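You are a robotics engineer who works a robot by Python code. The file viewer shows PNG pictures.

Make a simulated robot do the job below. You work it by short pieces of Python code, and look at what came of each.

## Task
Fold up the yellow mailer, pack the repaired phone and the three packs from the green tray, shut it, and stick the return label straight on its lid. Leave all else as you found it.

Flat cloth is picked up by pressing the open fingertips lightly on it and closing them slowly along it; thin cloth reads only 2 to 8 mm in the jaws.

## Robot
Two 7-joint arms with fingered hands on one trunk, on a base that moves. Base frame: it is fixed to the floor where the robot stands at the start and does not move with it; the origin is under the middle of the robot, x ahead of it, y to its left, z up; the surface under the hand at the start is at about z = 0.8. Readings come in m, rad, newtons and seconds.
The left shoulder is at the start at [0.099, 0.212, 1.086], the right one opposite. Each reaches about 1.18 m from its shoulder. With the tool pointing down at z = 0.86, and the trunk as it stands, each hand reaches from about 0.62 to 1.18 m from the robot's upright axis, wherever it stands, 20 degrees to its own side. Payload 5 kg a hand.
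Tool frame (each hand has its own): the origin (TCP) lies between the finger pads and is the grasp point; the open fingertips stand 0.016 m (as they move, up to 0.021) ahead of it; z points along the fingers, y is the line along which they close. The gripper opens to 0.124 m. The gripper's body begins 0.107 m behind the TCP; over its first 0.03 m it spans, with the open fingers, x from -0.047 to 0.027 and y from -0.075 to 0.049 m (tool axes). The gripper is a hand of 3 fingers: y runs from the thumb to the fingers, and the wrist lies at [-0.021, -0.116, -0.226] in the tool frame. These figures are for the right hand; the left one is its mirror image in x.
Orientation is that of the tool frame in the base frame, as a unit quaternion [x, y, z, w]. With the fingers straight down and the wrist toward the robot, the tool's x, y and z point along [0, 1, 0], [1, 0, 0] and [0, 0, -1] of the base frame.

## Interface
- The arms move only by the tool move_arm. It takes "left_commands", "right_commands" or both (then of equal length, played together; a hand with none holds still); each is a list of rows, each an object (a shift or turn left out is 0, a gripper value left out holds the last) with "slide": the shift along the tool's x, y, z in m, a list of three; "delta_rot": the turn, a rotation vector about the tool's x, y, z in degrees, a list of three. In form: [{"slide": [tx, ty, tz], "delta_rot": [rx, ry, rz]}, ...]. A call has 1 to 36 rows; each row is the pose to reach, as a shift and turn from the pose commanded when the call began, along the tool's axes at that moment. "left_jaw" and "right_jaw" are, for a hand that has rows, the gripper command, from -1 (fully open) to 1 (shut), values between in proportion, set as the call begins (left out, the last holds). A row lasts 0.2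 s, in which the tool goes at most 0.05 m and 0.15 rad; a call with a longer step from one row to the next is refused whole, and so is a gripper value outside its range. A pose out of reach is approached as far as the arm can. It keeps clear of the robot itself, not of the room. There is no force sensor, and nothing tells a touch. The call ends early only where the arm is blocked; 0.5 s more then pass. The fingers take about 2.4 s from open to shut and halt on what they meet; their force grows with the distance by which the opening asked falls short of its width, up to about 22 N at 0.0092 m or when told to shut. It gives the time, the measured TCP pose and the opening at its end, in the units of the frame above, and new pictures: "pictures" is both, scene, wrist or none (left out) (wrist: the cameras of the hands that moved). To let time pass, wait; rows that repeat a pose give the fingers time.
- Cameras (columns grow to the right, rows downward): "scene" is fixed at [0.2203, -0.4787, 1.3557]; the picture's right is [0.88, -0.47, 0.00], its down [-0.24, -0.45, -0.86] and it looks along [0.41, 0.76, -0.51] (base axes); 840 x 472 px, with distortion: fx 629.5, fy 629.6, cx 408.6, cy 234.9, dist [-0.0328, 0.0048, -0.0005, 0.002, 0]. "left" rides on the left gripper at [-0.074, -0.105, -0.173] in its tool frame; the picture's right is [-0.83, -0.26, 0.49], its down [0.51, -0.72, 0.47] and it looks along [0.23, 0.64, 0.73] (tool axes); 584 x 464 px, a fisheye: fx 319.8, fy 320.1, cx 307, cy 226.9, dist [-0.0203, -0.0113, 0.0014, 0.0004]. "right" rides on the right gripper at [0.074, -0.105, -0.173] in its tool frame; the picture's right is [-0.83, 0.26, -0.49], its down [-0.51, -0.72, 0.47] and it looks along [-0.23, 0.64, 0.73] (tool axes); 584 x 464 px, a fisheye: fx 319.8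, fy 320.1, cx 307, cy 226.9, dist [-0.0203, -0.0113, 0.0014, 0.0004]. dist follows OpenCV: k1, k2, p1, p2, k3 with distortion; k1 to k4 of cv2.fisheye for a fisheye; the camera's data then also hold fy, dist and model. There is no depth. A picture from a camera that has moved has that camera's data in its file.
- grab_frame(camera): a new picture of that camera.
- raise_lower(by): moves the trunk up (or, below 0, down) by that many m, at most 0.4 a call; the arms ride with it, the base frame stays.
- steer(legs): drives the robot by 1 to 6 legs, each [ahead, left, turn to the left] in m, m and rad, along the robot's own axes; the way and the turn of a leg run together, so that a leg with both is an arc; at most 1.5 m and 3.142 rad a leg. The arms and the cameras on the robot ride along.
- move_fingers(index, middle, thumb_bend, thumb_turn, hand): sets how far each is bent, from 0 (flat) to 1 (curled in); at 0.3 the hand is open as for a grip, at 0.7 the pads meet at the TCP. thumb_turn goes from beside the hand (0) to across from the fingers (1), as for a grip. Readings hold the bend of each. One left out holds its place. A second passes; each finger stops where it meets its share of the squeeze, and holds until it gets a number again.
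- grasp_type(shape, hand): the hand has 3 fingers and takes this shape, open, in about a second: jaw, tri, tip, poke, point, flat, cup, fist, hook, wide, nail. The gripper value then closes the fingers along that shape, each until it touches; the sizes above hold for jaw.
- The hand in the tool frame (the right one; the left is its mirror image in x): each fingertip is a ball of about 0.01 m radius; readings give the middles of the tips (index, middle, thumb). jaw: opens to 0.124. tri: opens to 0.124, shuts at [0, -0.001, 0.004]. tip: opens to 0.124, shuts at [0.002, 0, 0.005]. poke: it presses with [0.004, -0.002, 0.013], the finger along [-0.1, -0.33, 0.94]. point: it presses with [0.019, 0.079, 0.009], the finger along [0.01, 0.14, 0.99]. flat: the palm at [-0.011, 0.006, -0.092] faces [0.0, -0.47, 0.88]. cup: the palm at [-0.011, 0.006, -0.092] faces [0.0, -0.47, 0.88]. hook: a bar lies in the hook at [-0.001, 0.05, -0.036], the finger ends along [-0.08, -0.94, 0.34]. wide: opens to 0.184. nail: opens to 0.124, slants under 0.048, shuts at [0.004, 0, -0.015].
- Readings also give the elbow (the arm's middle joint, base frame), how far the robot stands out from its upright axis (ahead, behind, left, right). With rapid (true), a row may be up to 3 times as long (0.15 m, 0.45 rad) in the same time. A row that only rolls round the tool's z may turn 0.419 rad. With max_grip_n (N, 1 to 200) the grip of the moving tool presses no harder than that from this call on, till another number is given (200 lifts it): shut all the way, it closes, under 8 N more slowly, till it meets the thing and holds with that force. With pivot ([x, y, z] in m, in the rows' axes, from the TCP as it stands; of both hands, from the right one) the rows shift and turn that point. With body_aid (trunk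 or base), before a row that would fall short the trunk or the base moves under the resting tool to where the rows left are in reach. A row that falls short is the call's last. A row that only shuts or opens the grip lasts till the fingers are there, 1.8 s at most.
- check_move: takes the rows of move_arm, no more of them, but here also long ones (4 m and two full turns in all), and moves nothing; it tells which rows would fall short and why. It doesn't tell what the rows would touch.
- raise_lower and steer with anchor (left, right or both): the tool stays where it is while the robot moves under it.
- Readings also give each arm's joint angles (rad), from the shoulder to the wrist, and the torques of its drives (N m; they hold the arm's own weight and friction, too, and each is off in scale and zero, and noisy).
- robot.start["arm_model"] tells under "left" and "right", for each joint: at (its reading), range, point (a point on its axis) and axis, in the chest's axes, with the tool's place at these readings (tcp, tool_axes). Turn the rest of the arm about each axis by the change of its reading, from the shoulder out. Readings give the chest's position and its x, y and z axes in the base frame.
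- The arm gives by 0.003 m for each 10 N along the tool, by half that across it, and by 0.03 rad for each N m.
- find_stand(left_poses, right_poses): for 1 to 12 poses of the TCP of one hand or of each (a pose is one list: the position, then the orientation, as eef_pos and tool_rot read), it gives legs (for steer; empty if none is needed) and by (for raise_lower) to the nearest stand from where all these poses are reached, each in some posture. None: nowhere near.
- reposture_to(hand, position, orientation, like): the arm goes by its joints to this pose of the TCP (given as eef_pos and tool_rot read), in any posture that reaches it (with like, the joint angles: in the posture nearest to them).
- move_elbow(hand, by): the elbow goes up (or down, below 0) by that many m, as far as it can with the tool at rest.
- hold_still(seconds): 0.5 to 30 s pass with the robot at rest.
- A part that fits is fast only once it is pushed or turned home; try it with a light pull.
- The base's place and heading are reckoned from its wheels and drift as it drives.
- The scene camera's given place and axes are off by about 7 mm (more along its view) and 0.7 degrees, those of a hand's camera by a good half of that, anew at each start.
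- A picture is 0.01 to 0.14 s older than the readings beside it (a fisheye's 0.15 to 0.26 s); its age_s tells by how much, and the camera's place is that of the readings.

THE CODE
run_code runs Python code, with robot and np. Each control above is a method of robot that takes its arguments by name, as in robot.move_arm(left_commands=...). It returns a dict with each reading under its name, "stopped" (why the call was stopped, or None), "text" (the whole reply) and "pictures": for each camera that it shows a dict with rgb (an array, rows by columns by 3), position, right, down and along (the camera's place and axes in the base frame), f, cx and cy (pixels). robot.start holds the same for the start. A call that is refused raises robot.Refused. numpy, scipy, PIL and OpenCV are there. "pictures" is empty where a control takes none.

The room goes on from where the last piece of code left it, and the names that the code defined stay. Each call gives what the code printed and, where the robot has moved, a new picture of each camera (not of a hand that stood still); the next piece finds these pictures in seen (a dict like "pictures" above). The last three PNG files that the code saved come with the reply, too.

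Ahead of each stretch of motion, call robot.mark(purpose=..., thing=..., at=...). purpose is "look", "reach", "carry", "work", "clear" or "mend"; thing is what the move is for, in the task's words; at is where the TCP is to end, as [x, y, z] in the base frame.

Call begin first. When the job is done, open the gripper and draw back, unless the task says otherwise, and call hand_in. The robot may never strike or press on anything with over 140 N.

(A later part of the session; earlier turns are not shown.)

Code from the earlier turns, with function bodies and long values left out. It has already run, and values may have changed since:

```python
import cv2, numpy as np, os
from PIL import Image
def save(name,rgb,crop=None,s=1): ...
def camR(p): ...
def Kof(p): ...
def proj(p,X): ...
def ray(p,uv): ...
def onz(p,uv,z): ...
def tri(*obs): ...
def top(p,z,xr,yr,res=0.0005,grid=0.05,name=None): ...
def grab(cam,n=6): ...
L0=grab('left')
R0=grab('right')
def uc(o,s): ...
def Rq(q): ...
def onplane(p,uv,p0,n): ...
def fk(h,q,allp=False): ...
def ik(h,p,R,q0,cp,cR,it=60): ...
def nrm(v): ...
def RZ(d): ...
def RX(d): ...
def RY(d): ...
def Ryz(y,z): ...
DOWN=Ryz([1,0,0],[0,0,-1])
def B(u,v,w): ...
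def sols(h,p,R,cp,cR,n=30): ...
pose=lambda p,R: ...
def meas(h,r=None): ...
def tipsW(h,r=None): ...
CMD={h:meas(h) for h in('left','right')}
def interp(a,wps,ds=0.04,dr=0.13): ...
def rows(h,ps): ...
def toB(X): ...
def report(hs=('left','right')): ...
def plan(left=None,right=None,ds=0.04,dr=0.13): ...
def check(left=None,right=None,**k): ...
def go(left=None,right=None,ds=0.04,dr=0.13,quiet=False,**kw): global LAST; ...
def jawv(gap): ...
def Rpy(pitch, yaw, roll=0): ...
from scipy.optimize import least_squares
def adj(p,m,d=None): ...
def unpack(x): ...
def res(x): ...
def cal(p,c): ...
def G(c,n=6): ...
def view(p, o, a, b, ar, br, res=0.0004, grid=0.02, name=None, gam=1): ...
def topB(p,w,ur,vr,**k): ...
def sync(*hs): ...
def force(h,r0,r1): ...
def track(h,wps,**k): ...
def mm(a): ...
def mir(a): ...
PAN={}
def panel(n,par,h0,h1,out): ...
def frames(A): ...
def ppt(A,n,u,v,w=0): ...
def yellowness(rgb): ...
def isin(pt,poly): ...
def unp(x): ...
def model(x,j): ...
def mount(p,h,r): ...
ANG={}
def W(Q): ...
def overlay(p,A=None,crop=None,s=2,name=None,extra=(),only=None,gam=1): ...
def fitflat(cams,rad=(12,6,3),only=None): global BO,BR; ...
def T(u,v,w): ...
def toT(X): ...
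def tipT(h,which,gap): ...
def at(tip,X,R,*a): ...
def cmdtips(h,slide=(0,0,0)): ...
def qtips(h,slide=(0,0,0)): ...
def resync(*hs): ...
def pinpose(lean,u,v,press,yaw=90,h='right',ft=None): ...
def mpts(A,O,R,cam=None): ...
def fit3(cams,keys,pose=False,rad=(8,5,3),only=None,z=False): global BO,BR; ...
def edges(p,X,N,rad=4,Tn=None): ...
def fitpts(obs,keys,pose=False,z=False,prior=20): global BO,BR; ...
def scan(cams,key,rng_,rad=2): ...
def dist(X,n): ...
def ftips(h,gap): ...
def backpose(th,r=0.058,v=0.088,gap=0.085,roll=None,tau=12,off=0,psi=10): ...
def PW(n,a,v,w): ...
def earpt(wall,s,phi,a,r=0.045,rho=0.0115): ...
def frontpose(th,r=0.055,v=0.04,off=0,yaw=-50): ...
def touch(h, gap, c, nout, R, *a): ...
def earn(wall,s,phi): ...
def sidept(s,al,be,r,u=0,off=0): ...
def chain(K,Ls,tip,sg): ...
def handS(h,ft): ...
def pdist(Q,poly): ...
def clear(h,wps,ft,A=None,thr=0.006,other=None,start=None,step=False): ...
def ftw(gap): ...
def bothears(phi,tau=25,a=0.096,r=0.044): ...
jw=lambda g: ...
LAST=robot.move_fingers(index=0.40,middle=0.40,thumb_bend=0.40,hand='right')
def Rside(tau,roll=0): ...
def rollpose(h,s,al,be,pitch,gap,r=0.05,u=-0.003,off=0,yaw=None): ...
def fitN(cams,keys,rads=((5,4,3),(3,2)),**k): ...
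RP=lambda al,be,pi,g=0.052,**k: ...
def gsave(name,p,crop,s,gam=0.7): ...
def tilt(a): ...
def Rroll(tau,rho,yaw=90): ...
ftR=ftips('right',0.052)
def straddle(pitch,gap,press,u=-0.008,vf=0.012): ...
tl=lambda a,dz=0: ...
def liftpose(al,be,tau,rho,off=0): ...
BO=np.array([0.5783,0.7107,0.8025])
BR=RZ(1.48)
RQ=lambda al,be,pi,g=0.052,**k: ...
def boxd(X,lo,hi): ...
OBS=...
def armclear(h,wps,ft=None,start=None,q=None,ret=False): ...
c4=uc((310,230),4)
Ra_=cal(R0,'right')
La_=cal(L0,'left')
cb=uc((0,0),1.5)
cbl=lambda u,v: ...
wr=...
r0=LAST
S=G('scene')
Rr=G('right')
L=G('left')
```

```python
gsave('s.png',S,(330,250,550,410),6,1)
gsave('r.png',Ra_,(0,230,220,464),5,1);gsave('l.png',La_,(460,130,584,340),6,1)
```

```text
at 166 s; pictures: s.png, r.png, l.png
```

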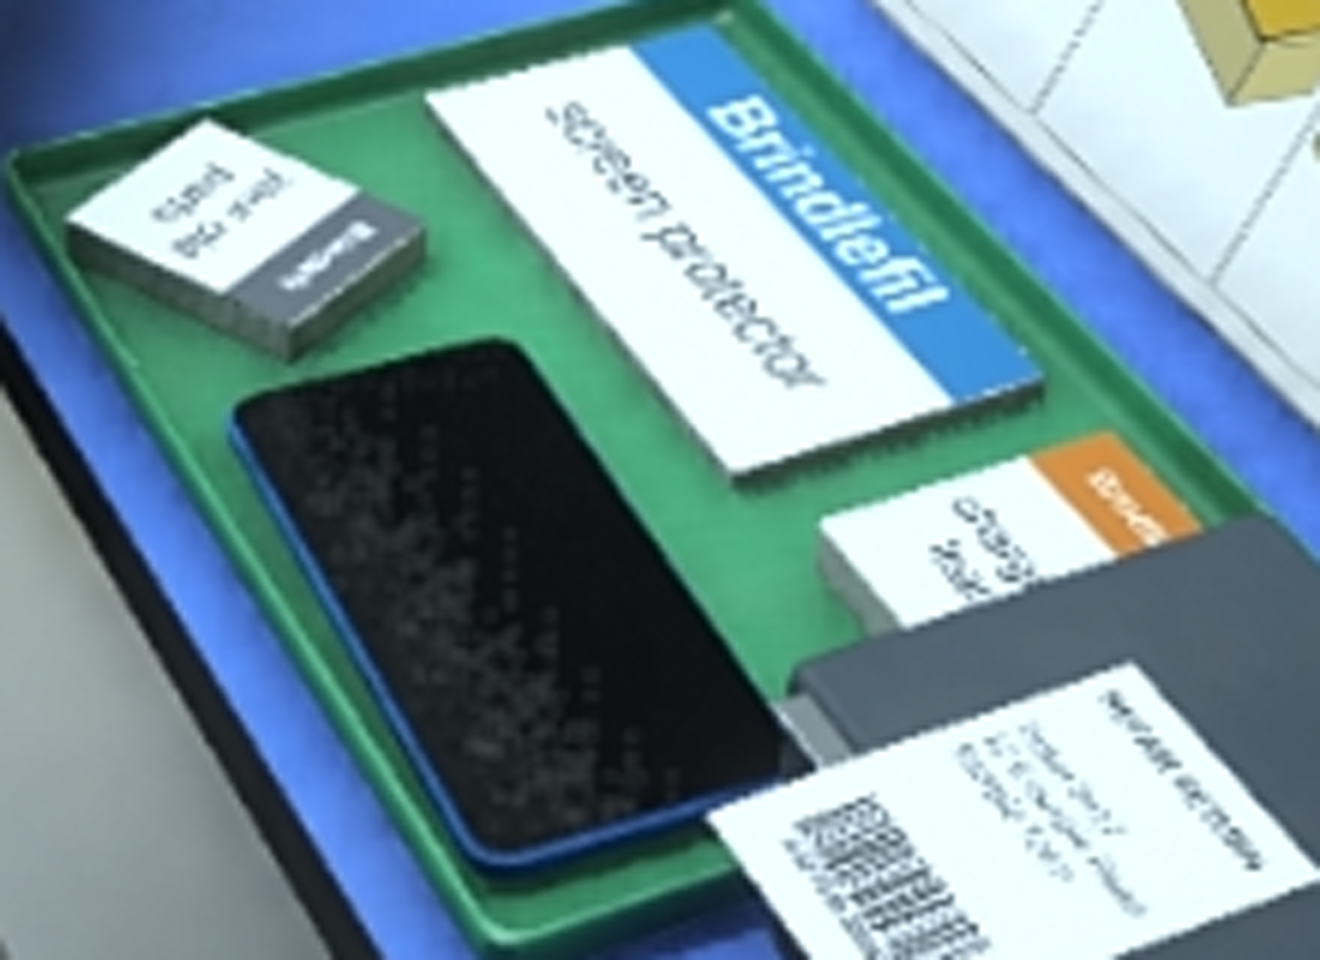

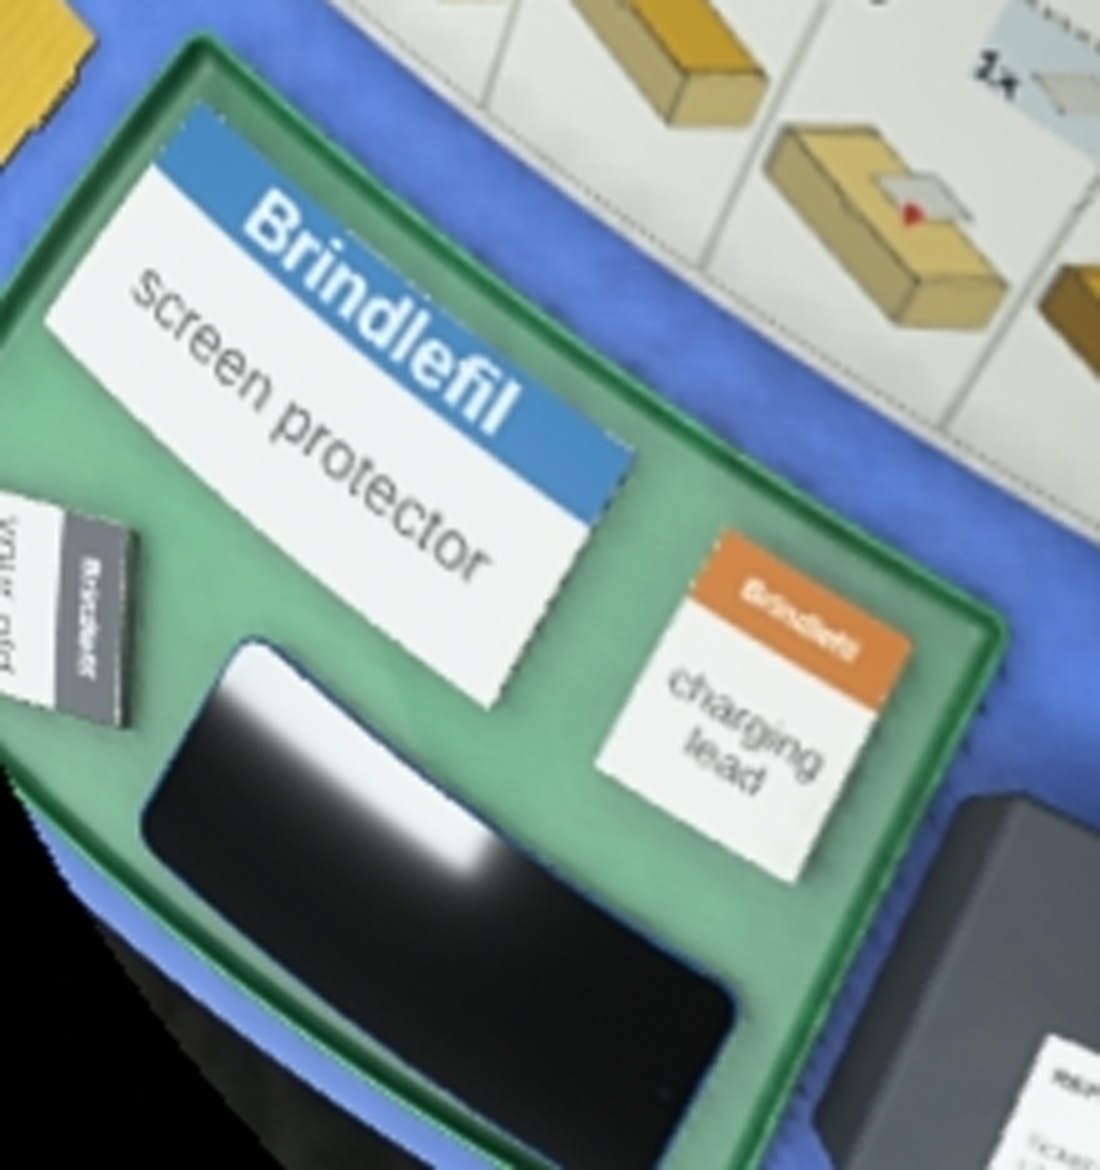

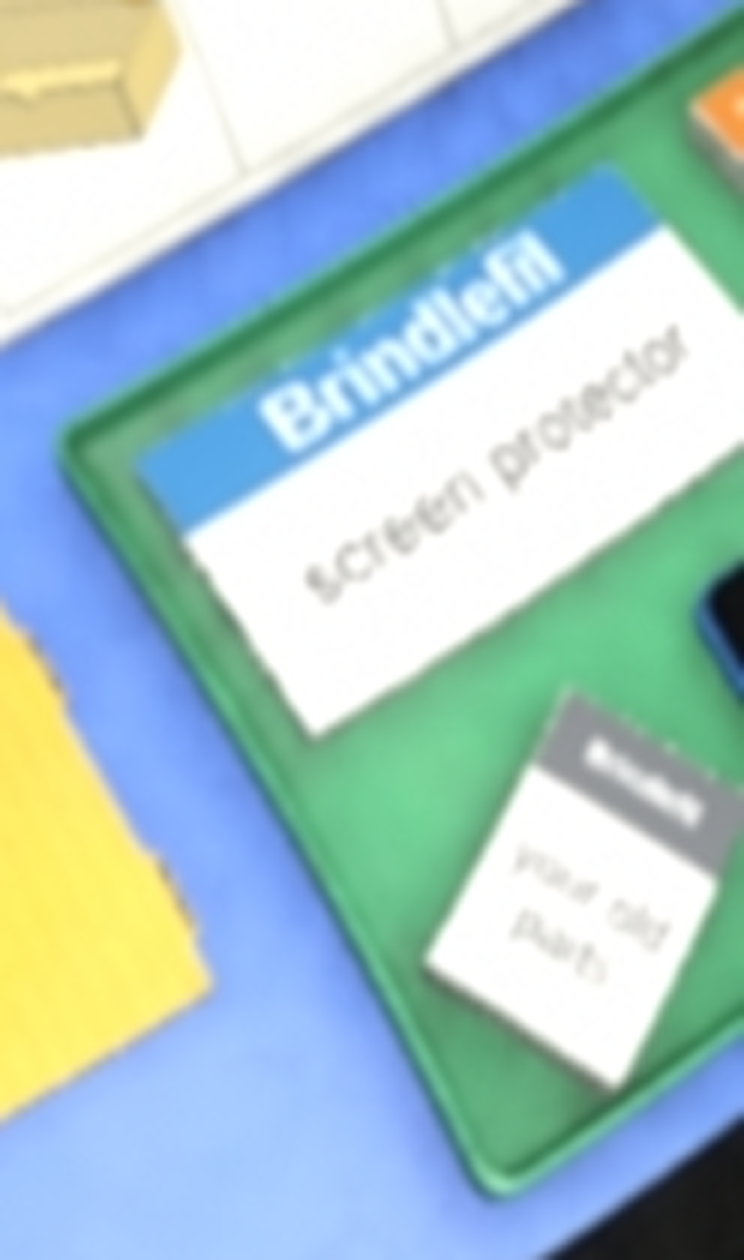

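```python
cs=uc((330,250),6);cr=uc((0,230),5);cl=uc((460,130),6)
def corner(x,sx,sy,t):
    return np.r_[x[:2],0]+RZ(x[2])@np.array([sx*x[3]/2,sy*x[4]/2,0])+[0,0,x[5] if t else x[6]]
def fitcub(obs,x0,zb=None):
    f=lambda x:np.concatenate([proj(p,corner(x,*k))[0]-uv for p,k,uv in obs]+[[(x[6]-(zb or x[6]))*3000,(x[6]-0.802)*50]])
    x=least_squares(f,np.array(x0,float),x_scale=[.01,.01,5,.01,.01,.01,.01]).x
    print('c %.4f %.4f yaw %.1f size %.4f %.4f top %.4f bottom %.4f th %.4f'%(*x,x[5]-x[6]),np.linalg.norm(f(x)[:-2].reshape(-1,2),axis=1).round(1));return x
IT={}
IT['prot']=fitcub([(S,(-1,1,1),cs(425,96)),(S,(1,1,1),cs(712,27)),(S,(-1,-1,1),cs(731,476)),(S,(1,-1,1),cs(1044,378)),(S,(-1,-1,0),cs(731,494)),(S,(1,-1,0),cs(1043,398)),
 (Ra_,(-1,1,1),cr(43,320)),(Ra_,(1,1,1),cr(200,102)),(Ra_,(1,-1,1),cr(637,452)),(Ra_,(-1,-1,1),cr(490,711)),(La_,(-1,1,1),cl(315,742)),(La_,(1,1,1),cl(136,465)),(La_,(1,-1,1),cl(606,165))],[.64,.165,-3,.08,.16,.808,.802])
IT['lead']=fitcub([(S,(-1,1,1),cs(819,522)),(S,(1,1,1),cs(1112,430)),(S,(-1,1,0),cs(817,570)),(Ra_,(-1,1,1),cr(594,765)),(Ra_,(1,1,1),cr(725,527)),(Ra_,(1,-1,1),cr(914,639)),(Ra_,(-1,-1,1),cr(796,886)),(La_,(1,1,1),cl(691,105))],[.63,.02,-3,.08,.06,.82,.802])
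IT['old']=fitcub([(S,(-1,1,1),cs(65,218)),(S,(1,1,1),cs(207,116)),(S,(1,-1,1),cs(425,227)),(S,(-1,-1,1),cs(289,331)),(S,(-1,-1,0),cs(289,362)),(S,(1,-1,0),cs(424,258)),(S,(-1,1,0),cs(69,252)),(La_,(-1,1,1),cl(618,1092)),(La_,(1,1,1),cl(424,962)),(La_,(1,-1,1),cl(568,684)),(Ra_,(1,-1,1),cr(130,528)),(Ra_,(-1,-1,1),cr(119,728))],[.535,.21,25,.055,.065,.815,.802])
def drawcub(p,xs,crop,s,name,gam=1):
    im=cv2.resize(p['rgb'][crop[1]:crop[3],crop[0]:crop[2]],None,fx=s,fy=s,interpolation=cv2.INTER_CUBIC)
    if gam!=1: im=(255*(im/255.)**gam).astype(np.uint8)
    for x in xs:
        for t in (1,0):
            o=np.array([corner(x,a,b,t) for a,b in[(-1,-1),(-1,1),(1,1),(1,-1)]]);d=np.concatenate([np.linspace(a,b,8) for a,b in zip(o,np.roll(o,-1,0))])
            cv2.polylines(im,[(((proj(p,d)-crop[:2]+.5)*s-.5)*16).astype(np.int32)],True,(255,0,0) if t else (255,255,0),1,cv2.LINE_AA,4)
    Image.fromarray(im).save(name)
a=top(S,0.8105,(0.46,0.72),(-0.07,0.28),res=0.0004,grid=0.02);b=top(Ra_,0.8105,(0.46,0.72),(-0.07,0.28),res=0.0004,grid=0.02)
Image.fromarray(np.vstack([a,b])).save('t.png')
```

```text
c 0.6391 0.1596 yaw -3.1 size 0.0844 0.1692 top 0.8064 bottom 0.8004 th 0.0060 [1.5 2.1 0.7 0.6 0.8 0.8 1.5 1.3 1.1 1.4 1.3 1.4 0.8]
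c 0.6310 0.0149 yaw -3.1 size 0.0762 0.0576 top 0.8148 bottom 0.8011 th 0.0137 [1.  1.6 1.2 1.5 1.4 0.6 1.2 0.6]
c 0.5332 0.2103 yaw 24.4 size 0.0537 0.0722 top 0.8129 bottom 0.8025 th 0.0105 [0.9 1.5 0.8 0.9 0.5 0.2 1.2 1.7 1.  0.1 1.  1.3]
at 166 s; pictures: t.png
```

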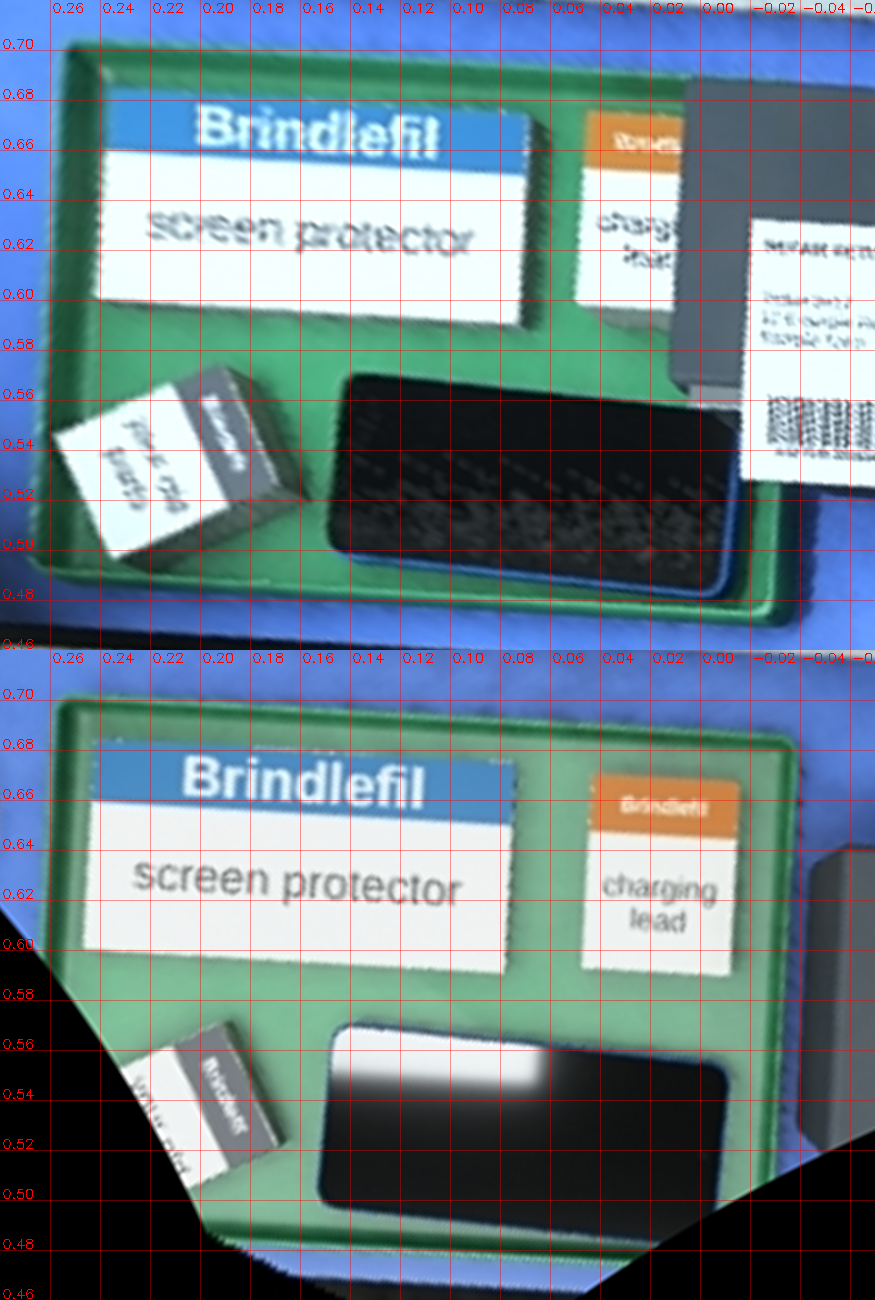

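```python
IT['phone']=np.array([0.527,0.070,-5.8,0.075,0.158,0.8105,0.802])
def Rh(head,pitch=90): return RZ(head)@RY(90-pitch).T@DOWN
up=(B(-0.01,-0.10,0.12),CMD['right'][1])
track('right',[up,(np.array([0.60,0.30,0.93]),Rh(30)),(np.array([0.631,0.015,0.90]),Rh(-3)),(np.array([0.631,0.015,0.82]),Rh(-3)),(np.array([0.631,0.1,0.90]),Rh(-3)),(np.array([0.6,0.6,0.92]),Rh(85)),(np.array([0.533,0.21,0.82]),Rh(24)),(np.array([0.61,0.68,0.92]),Rh(0)),(np.array([0.61,0.68,0.82]),Rh(0)),(np.array([0.527,0.07,0.82]),Rh(-6))])
ANG.update(front=83.5,back=83,lid=1)
for nm,g,wt in[('old',0.060,0.0115),('prot',0.089,0.0235),('prot',0.089,0.04),('phone',0.079,0.029),('phone',0.079,0.04)]:
  for pitch in (90,85,80):
    best=None
    for u in np.arange(-0.02,0.02,0.001):
        R=Rpy(pitch,0);ft=ftips('right',g);d=toB(BO+ft@R.T);p=B(u,0,wt-d[:,2].min())
        nm_,C,rd=handS('right',ft);Xb=toB(p+C@R.T);F=frames(ANG);o={}
        for n in('front','back','lid'):
            Q=(Xb-F[n][1])@F[n][0];dd=pdist(Q,PAN[n]['out'])-rd;o[n]=(dd.min(),str(nm_[dd.argmin()]))
        m=min(v[0] for v in o.values())
        if best is None or m>best[0]: best=(m,u,{k:(round(v[0]*1000,1),v[1]) for k,v in o.items()})
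    print(nm,wt,pitch,'u %.3f'%best[1],best[2])
```

```text
right q [ 1.75  0.63 -0.83  1.83  1.63 -1.48 -0.45] err 0.0000 margin 0.52 elbow [0.348 0.178 0.933] wrist [0.587 0.486 1.144]
right q [ 1.59  1.17 -0.66  1.94  1.39 -1.32  0.12] err 0.0000 margin 0.58 elbow [0.162 0.006 0.991] wrist [0.51  0.224 1.155]
right q [ 1.48  1.37 -0.64  1.59  1.31 -1.16  0.21] err 0.0000 margin 0.84 elbow [ 0.082 -0.027  1.031] wrist [ 0.514 -0.     1.126]
right q [ 1.37  1.38 -0.68  1.59  1.29 -1.01  0.23] err 0.0000 margin 0.92 elbow [ 0.073 -0.028  1.021] wrist [ 0.514 -0.     1.046]
right q [ 1.49  1.33 -0.65  1.75  1.21 -1.22  0.4 ] err 0.0000 margin 0.76 elbow [ 0.097 -0.022  1.02 ] wrist [0.514 0.085 1.126]
right q [ 1.78  0.61 -0.84  1.76  1.59 -1.51 -0.46] err 0.0000 margin 0.50 elbow [0.356 0.185 0.94 ] wrist [0.611 0.483 1.145]
right q [ 1.23  1.5  -0.64  2.03  1.43 -0.91  0.11] err 0.0000 margin 0.49 elbow [ 0.032 -0.038  1.054] wrist [0.436 0.143 1.046]
right q [ 1.8   0.39 -0.96  1.97  0.68 -1.91  1.12] err 0.0000 margin 0.10 elbow [0.4   0.286 0.925] wrist [0.494 0.659 1.146]
right q [ 1.67  0.43 -1.05  1.98  0.57 -1.78  1.14] err 0.0000 margin 0.23 elbow [0.371 0.269 0.875] wrist [0.494 0.659 1.046]
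right q [ 1.23  1.67 -0.75  1.95  1.25 -0.83  0.58] err 0.0000 margin 0.56 elbow [-0.015 -0.041  1.119] wrist [0.41  0.061 1.046]
old 0.0115 90 u -0.002 {'front': (np.float64(0.0), 'thumb2'), 'back': (np.float64(-0.0), 'index1'), 'lid': (np.float64(4.6), 'middle1')}
old 0.0115 85 u 0.003 {'front': (np.float64(-0.8), 'thumb1'), 'back': (np.float64(-0.6), 'index1'), 'lid': (np.float64(1.0), 'index1')}
old 0.0115 80 u 0.008 {'front': (np.float64(-1.4), 'thumb1'), 'back': (np.float64(-1.4), 'middle2'), 'lid': (np.float64(-0.7), 'middle1')}
prot 0.0235 90 u -0.020 {'front': (np.float64(-3.4), 'thumb2'), 'back': (np.float64(13.1), 'middle2'), 'lid': (np.float64(13.6), 'middle1')}
prot 0.0235 85 u -0.020 {'front': (np.float64(-2.2), 'thumbtip'), 'back': (np.float64(15.3), 'index2'), 'lid': (np.float64(17.5), 'index2')}
prot 0.0235 80 u -0.020 {'front': (np.float64(-3.1), 'thumbtip'), 'back': (np.float64(18.0), 'middle2'), 'lid': (np.float64(20.1), 'middle2')}
prot 0.04 90 u -0.002 {'front': (np.float64(-3.3), 'thumb2'), 'back': (np.float64(-2.7), 'middle2'), 'lid': (np.float64(-2.6), 'middle1')}
prot 0.04 85 u 0.001 {'front': (np.float64(-3.0), 'thumb2'), 'back': (np.float64(-3.6), 'index2'), 'lid': (np.float64(-2.6), 'middle2')}
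prot 0.04 80 u 0.003 {'front': (np.float64(-2.6), 'thumb2'), 'back': (np.float64(-1.5), 'middle2'), 'lid': (np.float64(-3.0), 'middle2')}
phone 0.029 90 u -0.001 {'front': (np.float64(-3.3), 'thumb2'), 'back': (np.float64(-2.7), 'middle2'), 'lid': (np.float64(-3.3), 'index1')}
phone 0.029 85 u 0.002 {'front': (np.float64(-2.1), 'thumb2'), 'back': (np.float64(-2.6), 'middle2'), 'lid': (np.float64(-1.9), 'index2')}
phone 0.029 80 u 0.004 {'front': (np.float64(-1.3), 'thumb2'), 'back': (np.float64(-2.1), 'index2'), 'lid': (np.float64(-0.9), 'middle2')}
phone 0.04 90 u -0.002 {'front': (np.float64(-1.3), 'thumb2'), 'back': (np.float64(0.2), 'middle2'), 'lid': (np.float64(-1.2), 'index1')}
phone 0.04 85 u 0.001 {'front': (np.float64(-0.8), 'thumb2'), 'back': (np.float64(-0.3), 'middle2'), 'lid': (np.float64(-0.0), 'middle2')}
phone 0.04 80 u 0.003 {'front': (np.float64(-0.3), 'thumb2'), 'back': (np.float64(0.5), 'index2'), 'lid': (np.float64(0.2), 'index2')}
at 166 s; pictures: none, as the robot has not moved
```

```python
def Rr_(h,tau,rho=0,yaw=90):
    s=1 if h=='right' else -1
    return BR@RZ(s*(yaw-90))@Ryz([1,0,0],[0,s*np.cos(np.radians(tau)),-np.sin(np.radians(tau))])@RZ(-s*rho)
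print(np.abs(Rr_('left',33,90,86)-Rpy(33,-86)).max())
BOo,BRo=BO.copy(),BR.copy();BOn=np.array([0.635,0.58,0.8025]);BRn=RZ(0)
pl,Rl=CMD['left'];pr,Rr0=CMD['right']
dest=(BOn+BRn@BRo.T@(pr-BOo)+[0,0,0.001],BRn@BRo.T@Rr0)
BO,BR=BOn,BRn
wl=[(pl+[0,0.004,0.03],Rl,0.03),(pl+[0,0.008,0.095],Rl,0.035),(B(-0.03,0.20,0.10),Rr_('left',55,55,88)),(B(-0.005,0.19,0.065),Rr_('left',25,0,90))]
wr=[CMD['right']]*3+[dest+(0.02,)]
armclear('left',wl);armclear('right',wr)
BO,BR=BOo,BRo
clear('left',wl[:2],ftips('left',0.1),thr=0.01,step=True)
ps,n=plan(wl,wr);print(n,[len(interp(CMD[h],w)) for h,w in(('left',wl),('right',wr))])
for i in range(2,n):
    Q=ps['right'][i][1]@Rr0.T;BO,BR=ps['right'][i][0]+Q@(BOo-pr),Q@BRo
    clear('left',[ps['left'][i]],ftips('left',0.1),thr=0.015)
BO,BR=BOo,BRo
```

```text
2.220446049250313e-16
left {'tray': (646, 'arm', 0), 'printer': (915, 'arm', 0), 'card': (657, 'arm', 0), 'pack': (664, 'arm', 0), 'table': (177, 'arm', 21)} margin 0.50 err 0.0000 q [ 1.03  0.67 -0.27  1.96  1.29 -0.92  0.89]
right {'tray': (81, 'arm', 5), 'printer': (147, 'arm', 10), 'card': (81, 'arm', 10), 'pack': (78, 'arm', 8), 'table': (93, 'arm', 0)} margin 0.56 err 0.0000 q [ 1.62  0.78 -0.79  1.67  1.67 -1.45 -0.78]
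4 steps [('indextip', 'base', 8, 0), ('thumbtip', 'outL', 9, 0), ('thumb1', 'stripL', 9, 0)]
19 [19, 11]
0 [('thumbtip', 'outL', 12), ('thumbtip', 'earFL', 14)]
0 []
0 []
0 []
0 []
0 []
0 []
0 []
0 []
0 []
0 []
0 []
0 []
0 []
0 []
0 []
0 []
at 166 s; pictures: none, as the robot has not moved
```

```python
robot.mark(purpose='carry',thing='mailer',at=dest[0].tolist())
go(left=wl,right=wr)
BO,BR=BOn.copy(),BRn.copy()
S=G('scene');Rr=G('right');L=G('left');cams=[S,Rr,L]
overlay(Rr,s=2,name='r.png',gam=0.7);overlay(L,s=2,name='l.png',gam=0.7)
```

```text
t 170.3 stopped: None
left tcp [0.63   0.7693 0.8689] B [0.0532 0.0572 0.0664] err mm [ 0.  -0.7  1.4] rot err deg [-0.15 -0.02  0.11] gap 0.1002 bend [0.38, 0.38, 0.37, 0.99]
   tipsB [[0.1118, 0.0473, 0.0722], [0.1137, 0.0583, 0.0503], [-0.008, 0.0548, 0.0643]] q [1.031, 0.675, -0.265, 1.963, 1.29, -0.92, 0.892] tau [18.04, 14.03, 22.54, 7.98, 0.46, 2.01, -0.21] elbow [0.1559, 1.1506, 0.7501]
right tcp [0.6284 0.4785 0.8274] B [ 0.0441 -0.2334  0.0249] err mm [ 1.4  2.  -0. ] rot err deg [ 0.06 -0.04 -0.13] gap 0.0113 bend [0.69, 0.68, 0.68, 1.0]
   tipsB [[0.0382, -0.2191, 0.0216], [0.0598, -0.2206, 0.0228], [0.0418, -0.2438, 0.0228]] q [1.614, 0.775, -0.791, 1.672, 1.662, -1.443, -0.777] tau [38.76, 12.84, 14.71, 4.65, 1.22, 0.54, -0.22] elbow [0.2891, 0.1197, 0.9079]
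at 170 s; pictures: scene, right, left, r.png, l.png
```

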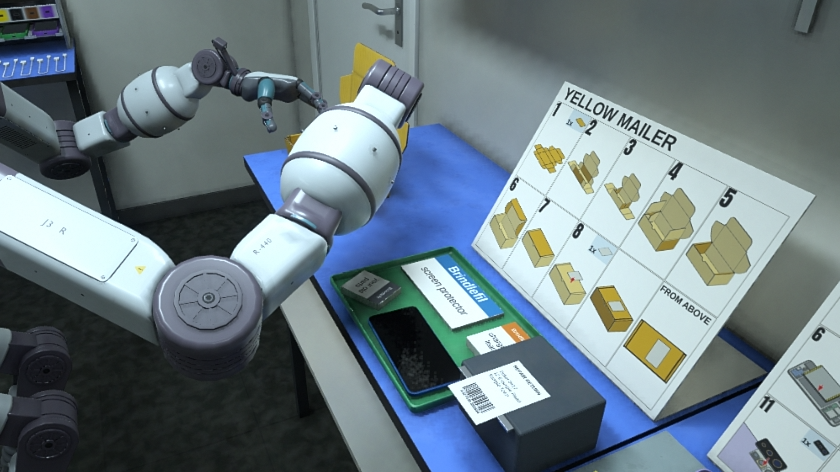

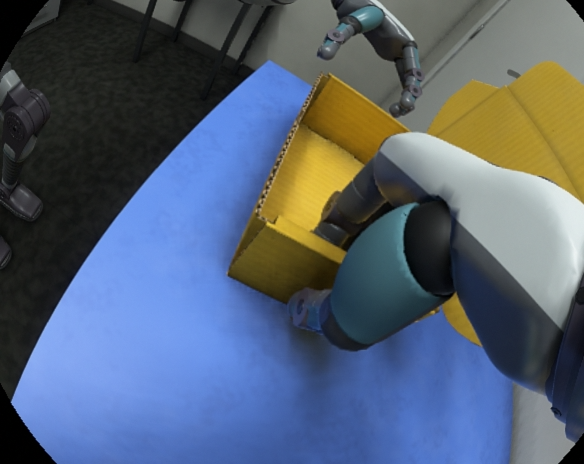

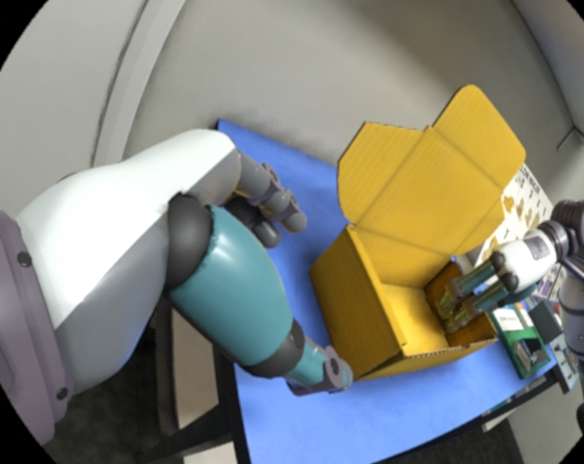

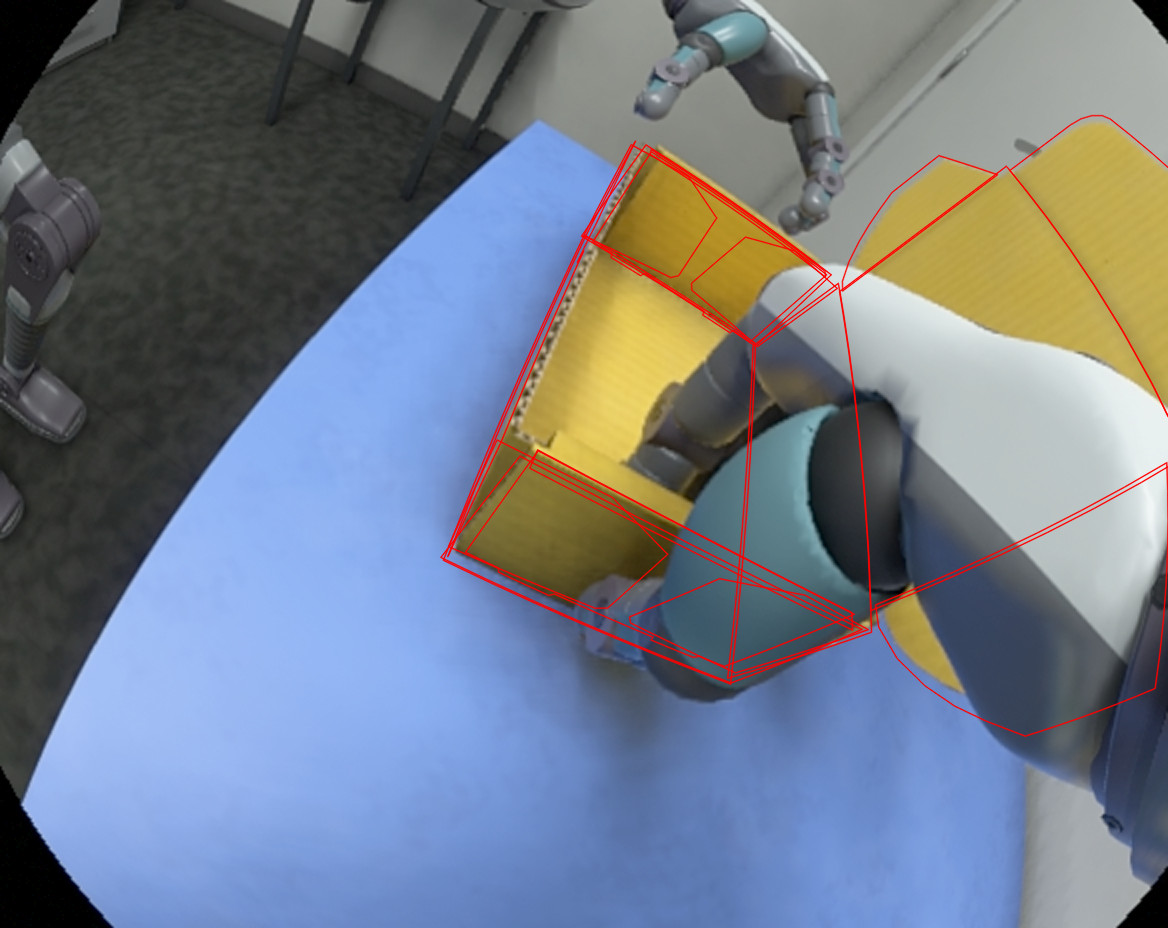

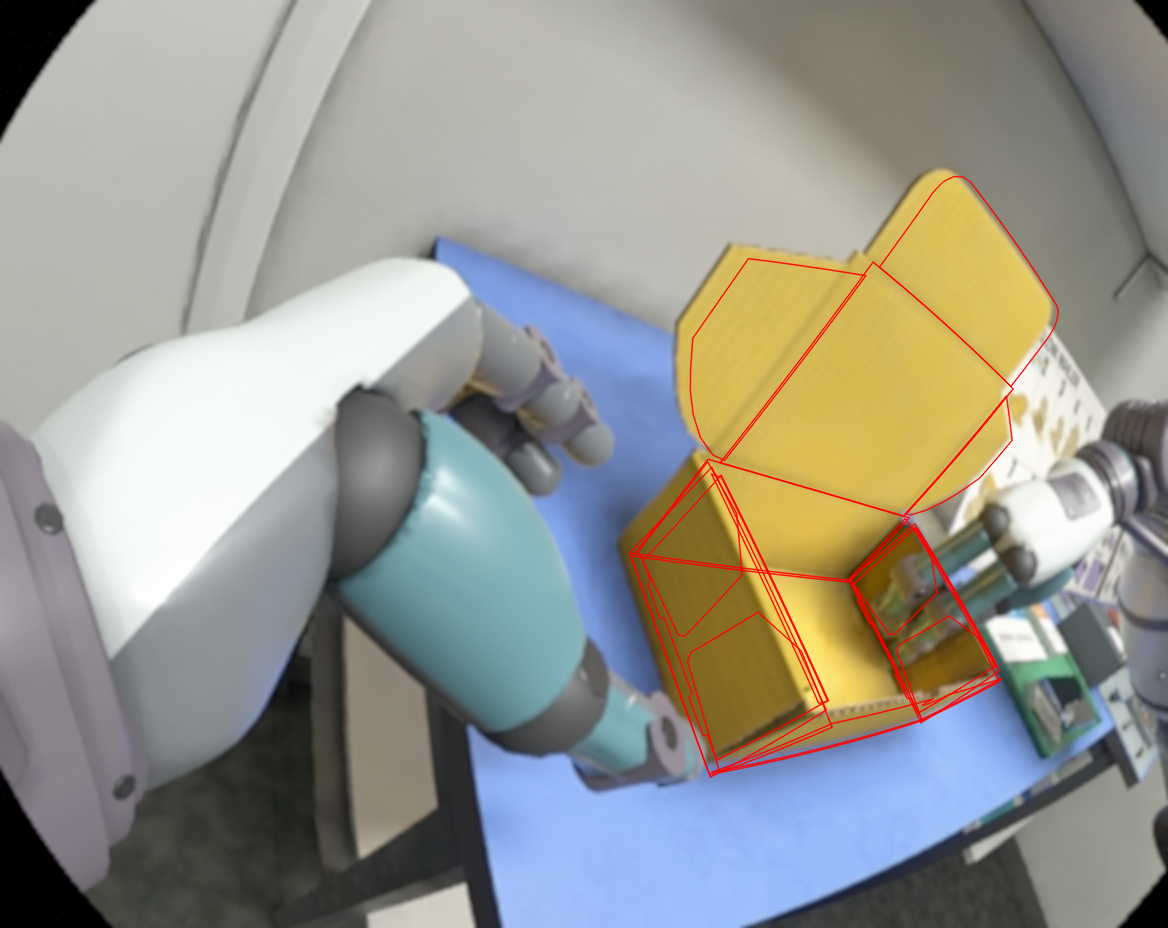

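```python
OBS['printer']=((0.515,-0.17,0.8),(0.66,-0.038,0.895))
OBS['card']=((0.745,-0.25,0.8),(0.9,0.25,1.07))
pr,Rr0=CMD['right'];x=IT['lead']
pre=(np.array([x[0]-0.003,x[1]+0.004,0.855]),Rh(x[2]))
wr=[(pr+[0,0,0.001],Rr0),(pr+[0,0,0.003],Rr0),(pr+[0,0,0.03],Rr0,0.015),(pr+[-0.005,-0.01,0.085],Rr0,0.03),(np.array([0.61,0.30,0.915]),Rh(45),0.045),(np.array([0.622,0.06,0.90]),Rh(0),0.045),pre+(0.03,)]
armclear('right',wr,ftips('right',0.088))
robot.mark(purpose='reach',thing='charging lead pack',at=[x[0],x[1],0.818])
go(right=wr,right_jaw=jw(0.086))
S=G('scene');Rr=G('right');L=G('left');cams=[S,Rr,L]
drawcub(Rr,list(IT.values()),(0,0,584,464),2,'r.png');gsave('s.png',S,(380,130,640,400),4,1);overlay(S,crop=(250,20,450,250),s=4.5,name='b.png',gam=0.7)
```

```text
right {'tray': (23, 'indextip', 24), 'printer': (29, 'middle1', 24), 'card': (41, 'index1', 24), 'pack': (68, 'thumbtip', 17), 'table': (12, 'thumbtip', 0)} margin 0.47 err 0.0000 q [ 1.41  1.39 -0.67  1.61  1.3  -1.06  0.24]
t 177.0 stopped: None
right tcp [0.629 0.019 0.853] B [-0.006  -0.561   0.0505] err mm [ 1.   0.1 -2. ] rot err deg [ 0.16 -0.   -0.  ] gap 0.0841 bend [0.42, 0.42, 0.43, 0.99]
   tipsB [[0.0463, -0.5556, 0.0463], [0.0451, -0.5801, 0.0453], [-0.06, -0.5578, 0.047]] q [1.401, 1.388, -0.665, 1.614, 1.299, -1.059, 0.244] tau [25.14, 30.38, 17.11, 0.6, 0.1, 1.01, -0.1] elbow [0.0731, -0.0311, 1.0289]
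at 177 s; pictures: scene, right, r.png, s.png, b.png
```

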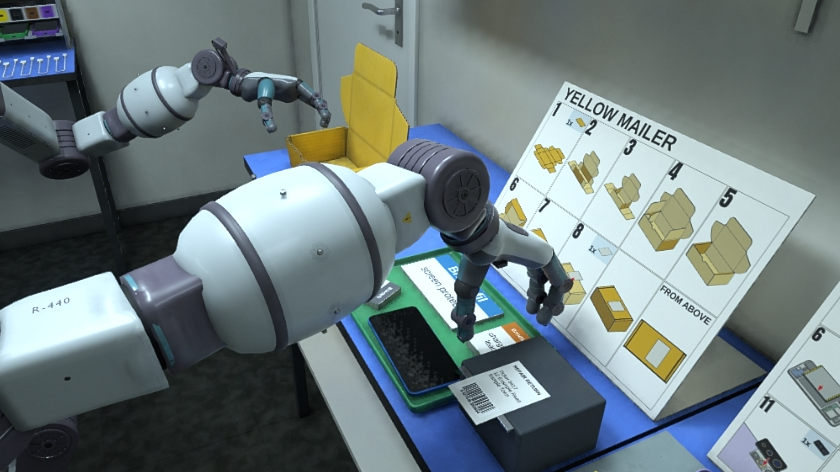

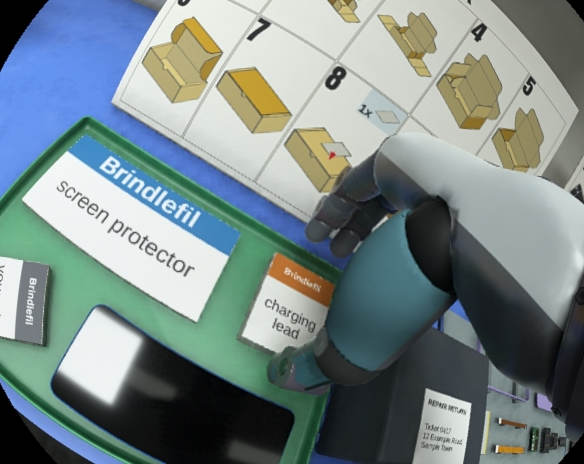

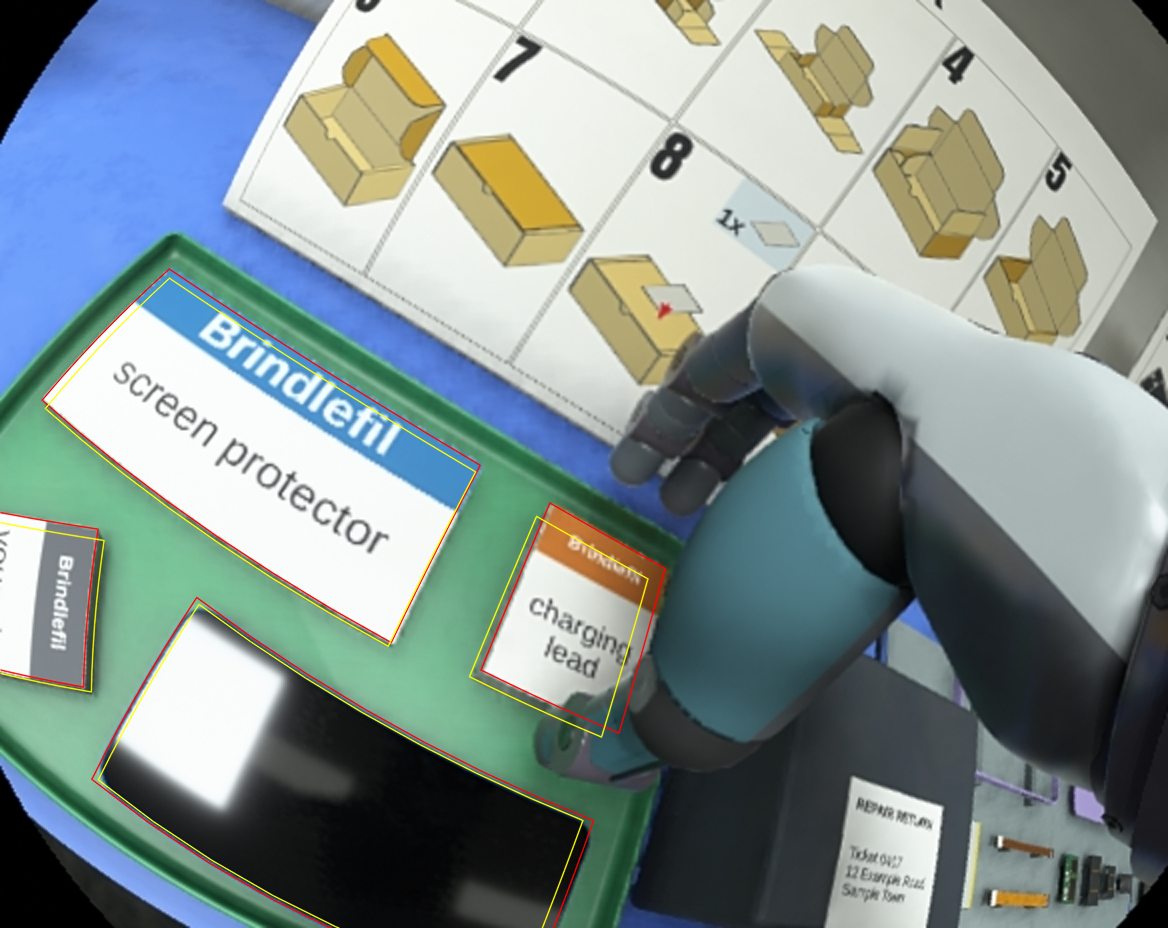

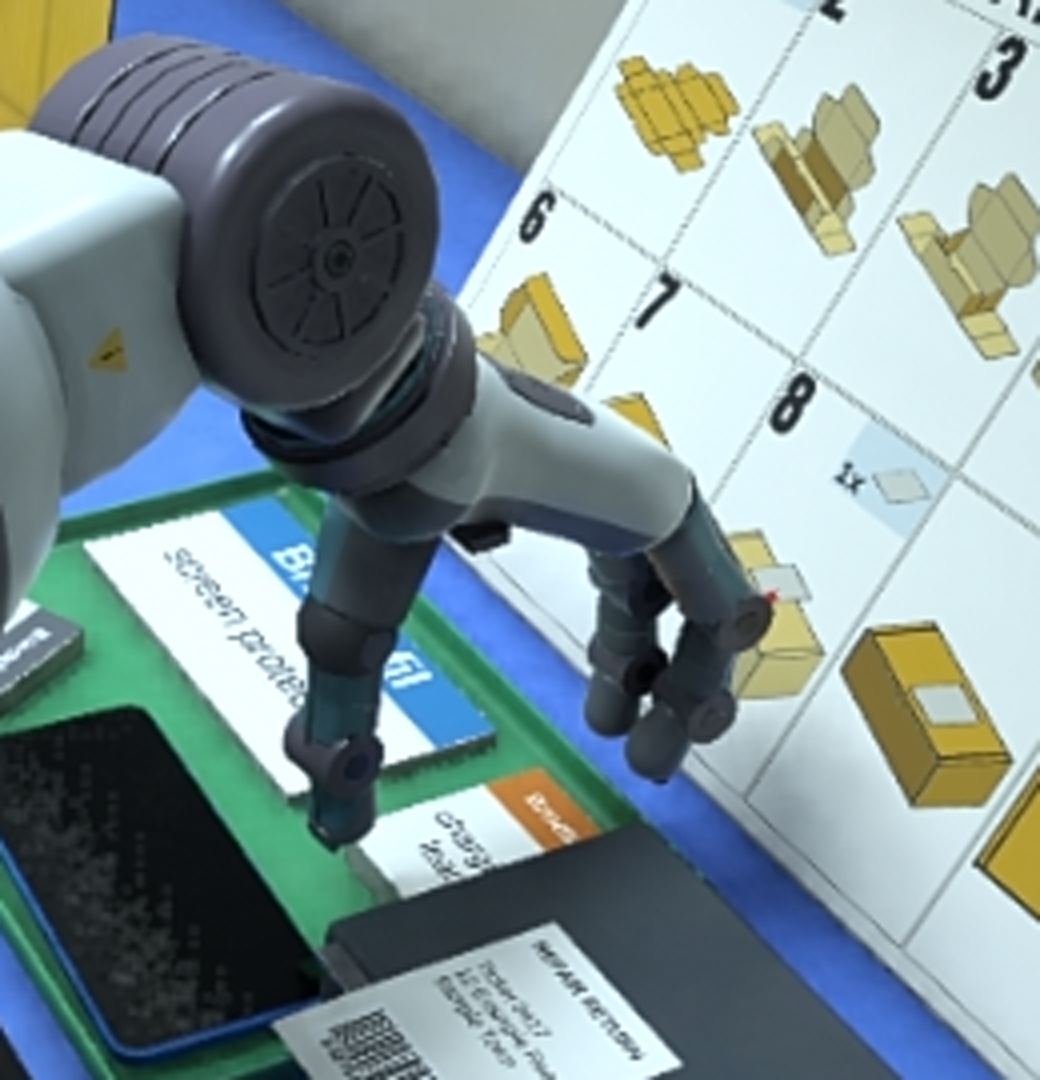

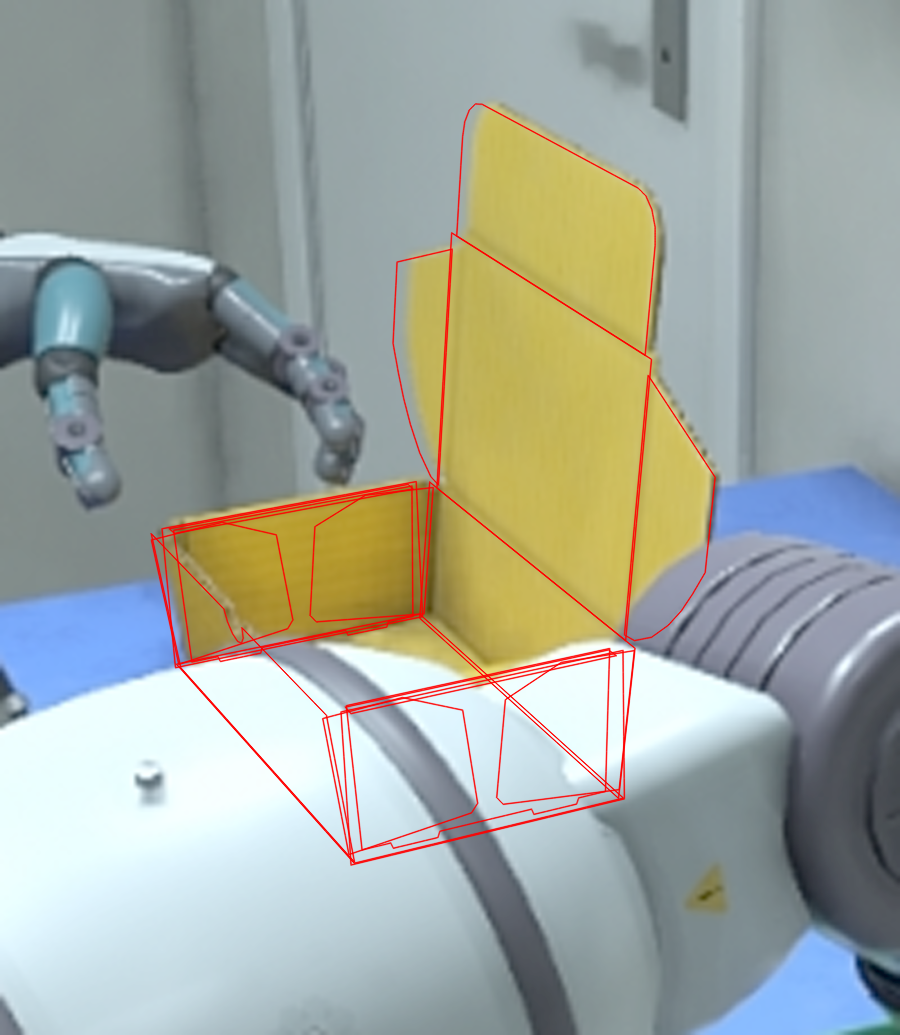

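```python
def drawhand(p,h,crop,s,name,gam=0.6,sel=None):
    im=cv2.resize(p['rgb'][crop[1]:crop[3],crop[0]:crop[2]],None,fx=s,fy=s,interpolation=cv2.INTER_CUBIC);im=(255*(im/255.)**gam).astype(np.uint8)
    pp,R=meas(h);nm,C,rd=handS(h,np.array(LAST[h+'_fingertips']));X=pp+C@R.T
    for n,x,r in zip(nm,X,rd):
        if n in('cam','wrist','palm'): continue
        uv=(proj(p,x)[0]-crop[:2]+.5)*s-.5;e=nrm(np.cross(x-p['position'],[0,0,1]));rr=np.linalg.norm(proj(p,x+e*r)[0]-proj(p,x)[0])*s
        cv2.circle(im,tuple((uv*16).round().astype(int).tolist()),int(rr*16),(255,0,0) if n[0]!='m' else (255,255,0),1,cv2.LINE_AA,4)
    Image.fromarray(im).save(name)
drawhand(S,'right',(440,230,590,350),8,'s.png')
gsave('l.png',L,(300,200,540,400),5)
b=top(Rr,0.8095,(0.46,0.72),(-0.07,0.28),res=0.0003,grid=0.02,name='t.png')
```

```text
at 177 s; pictures: s.png, l.png, t.png
```

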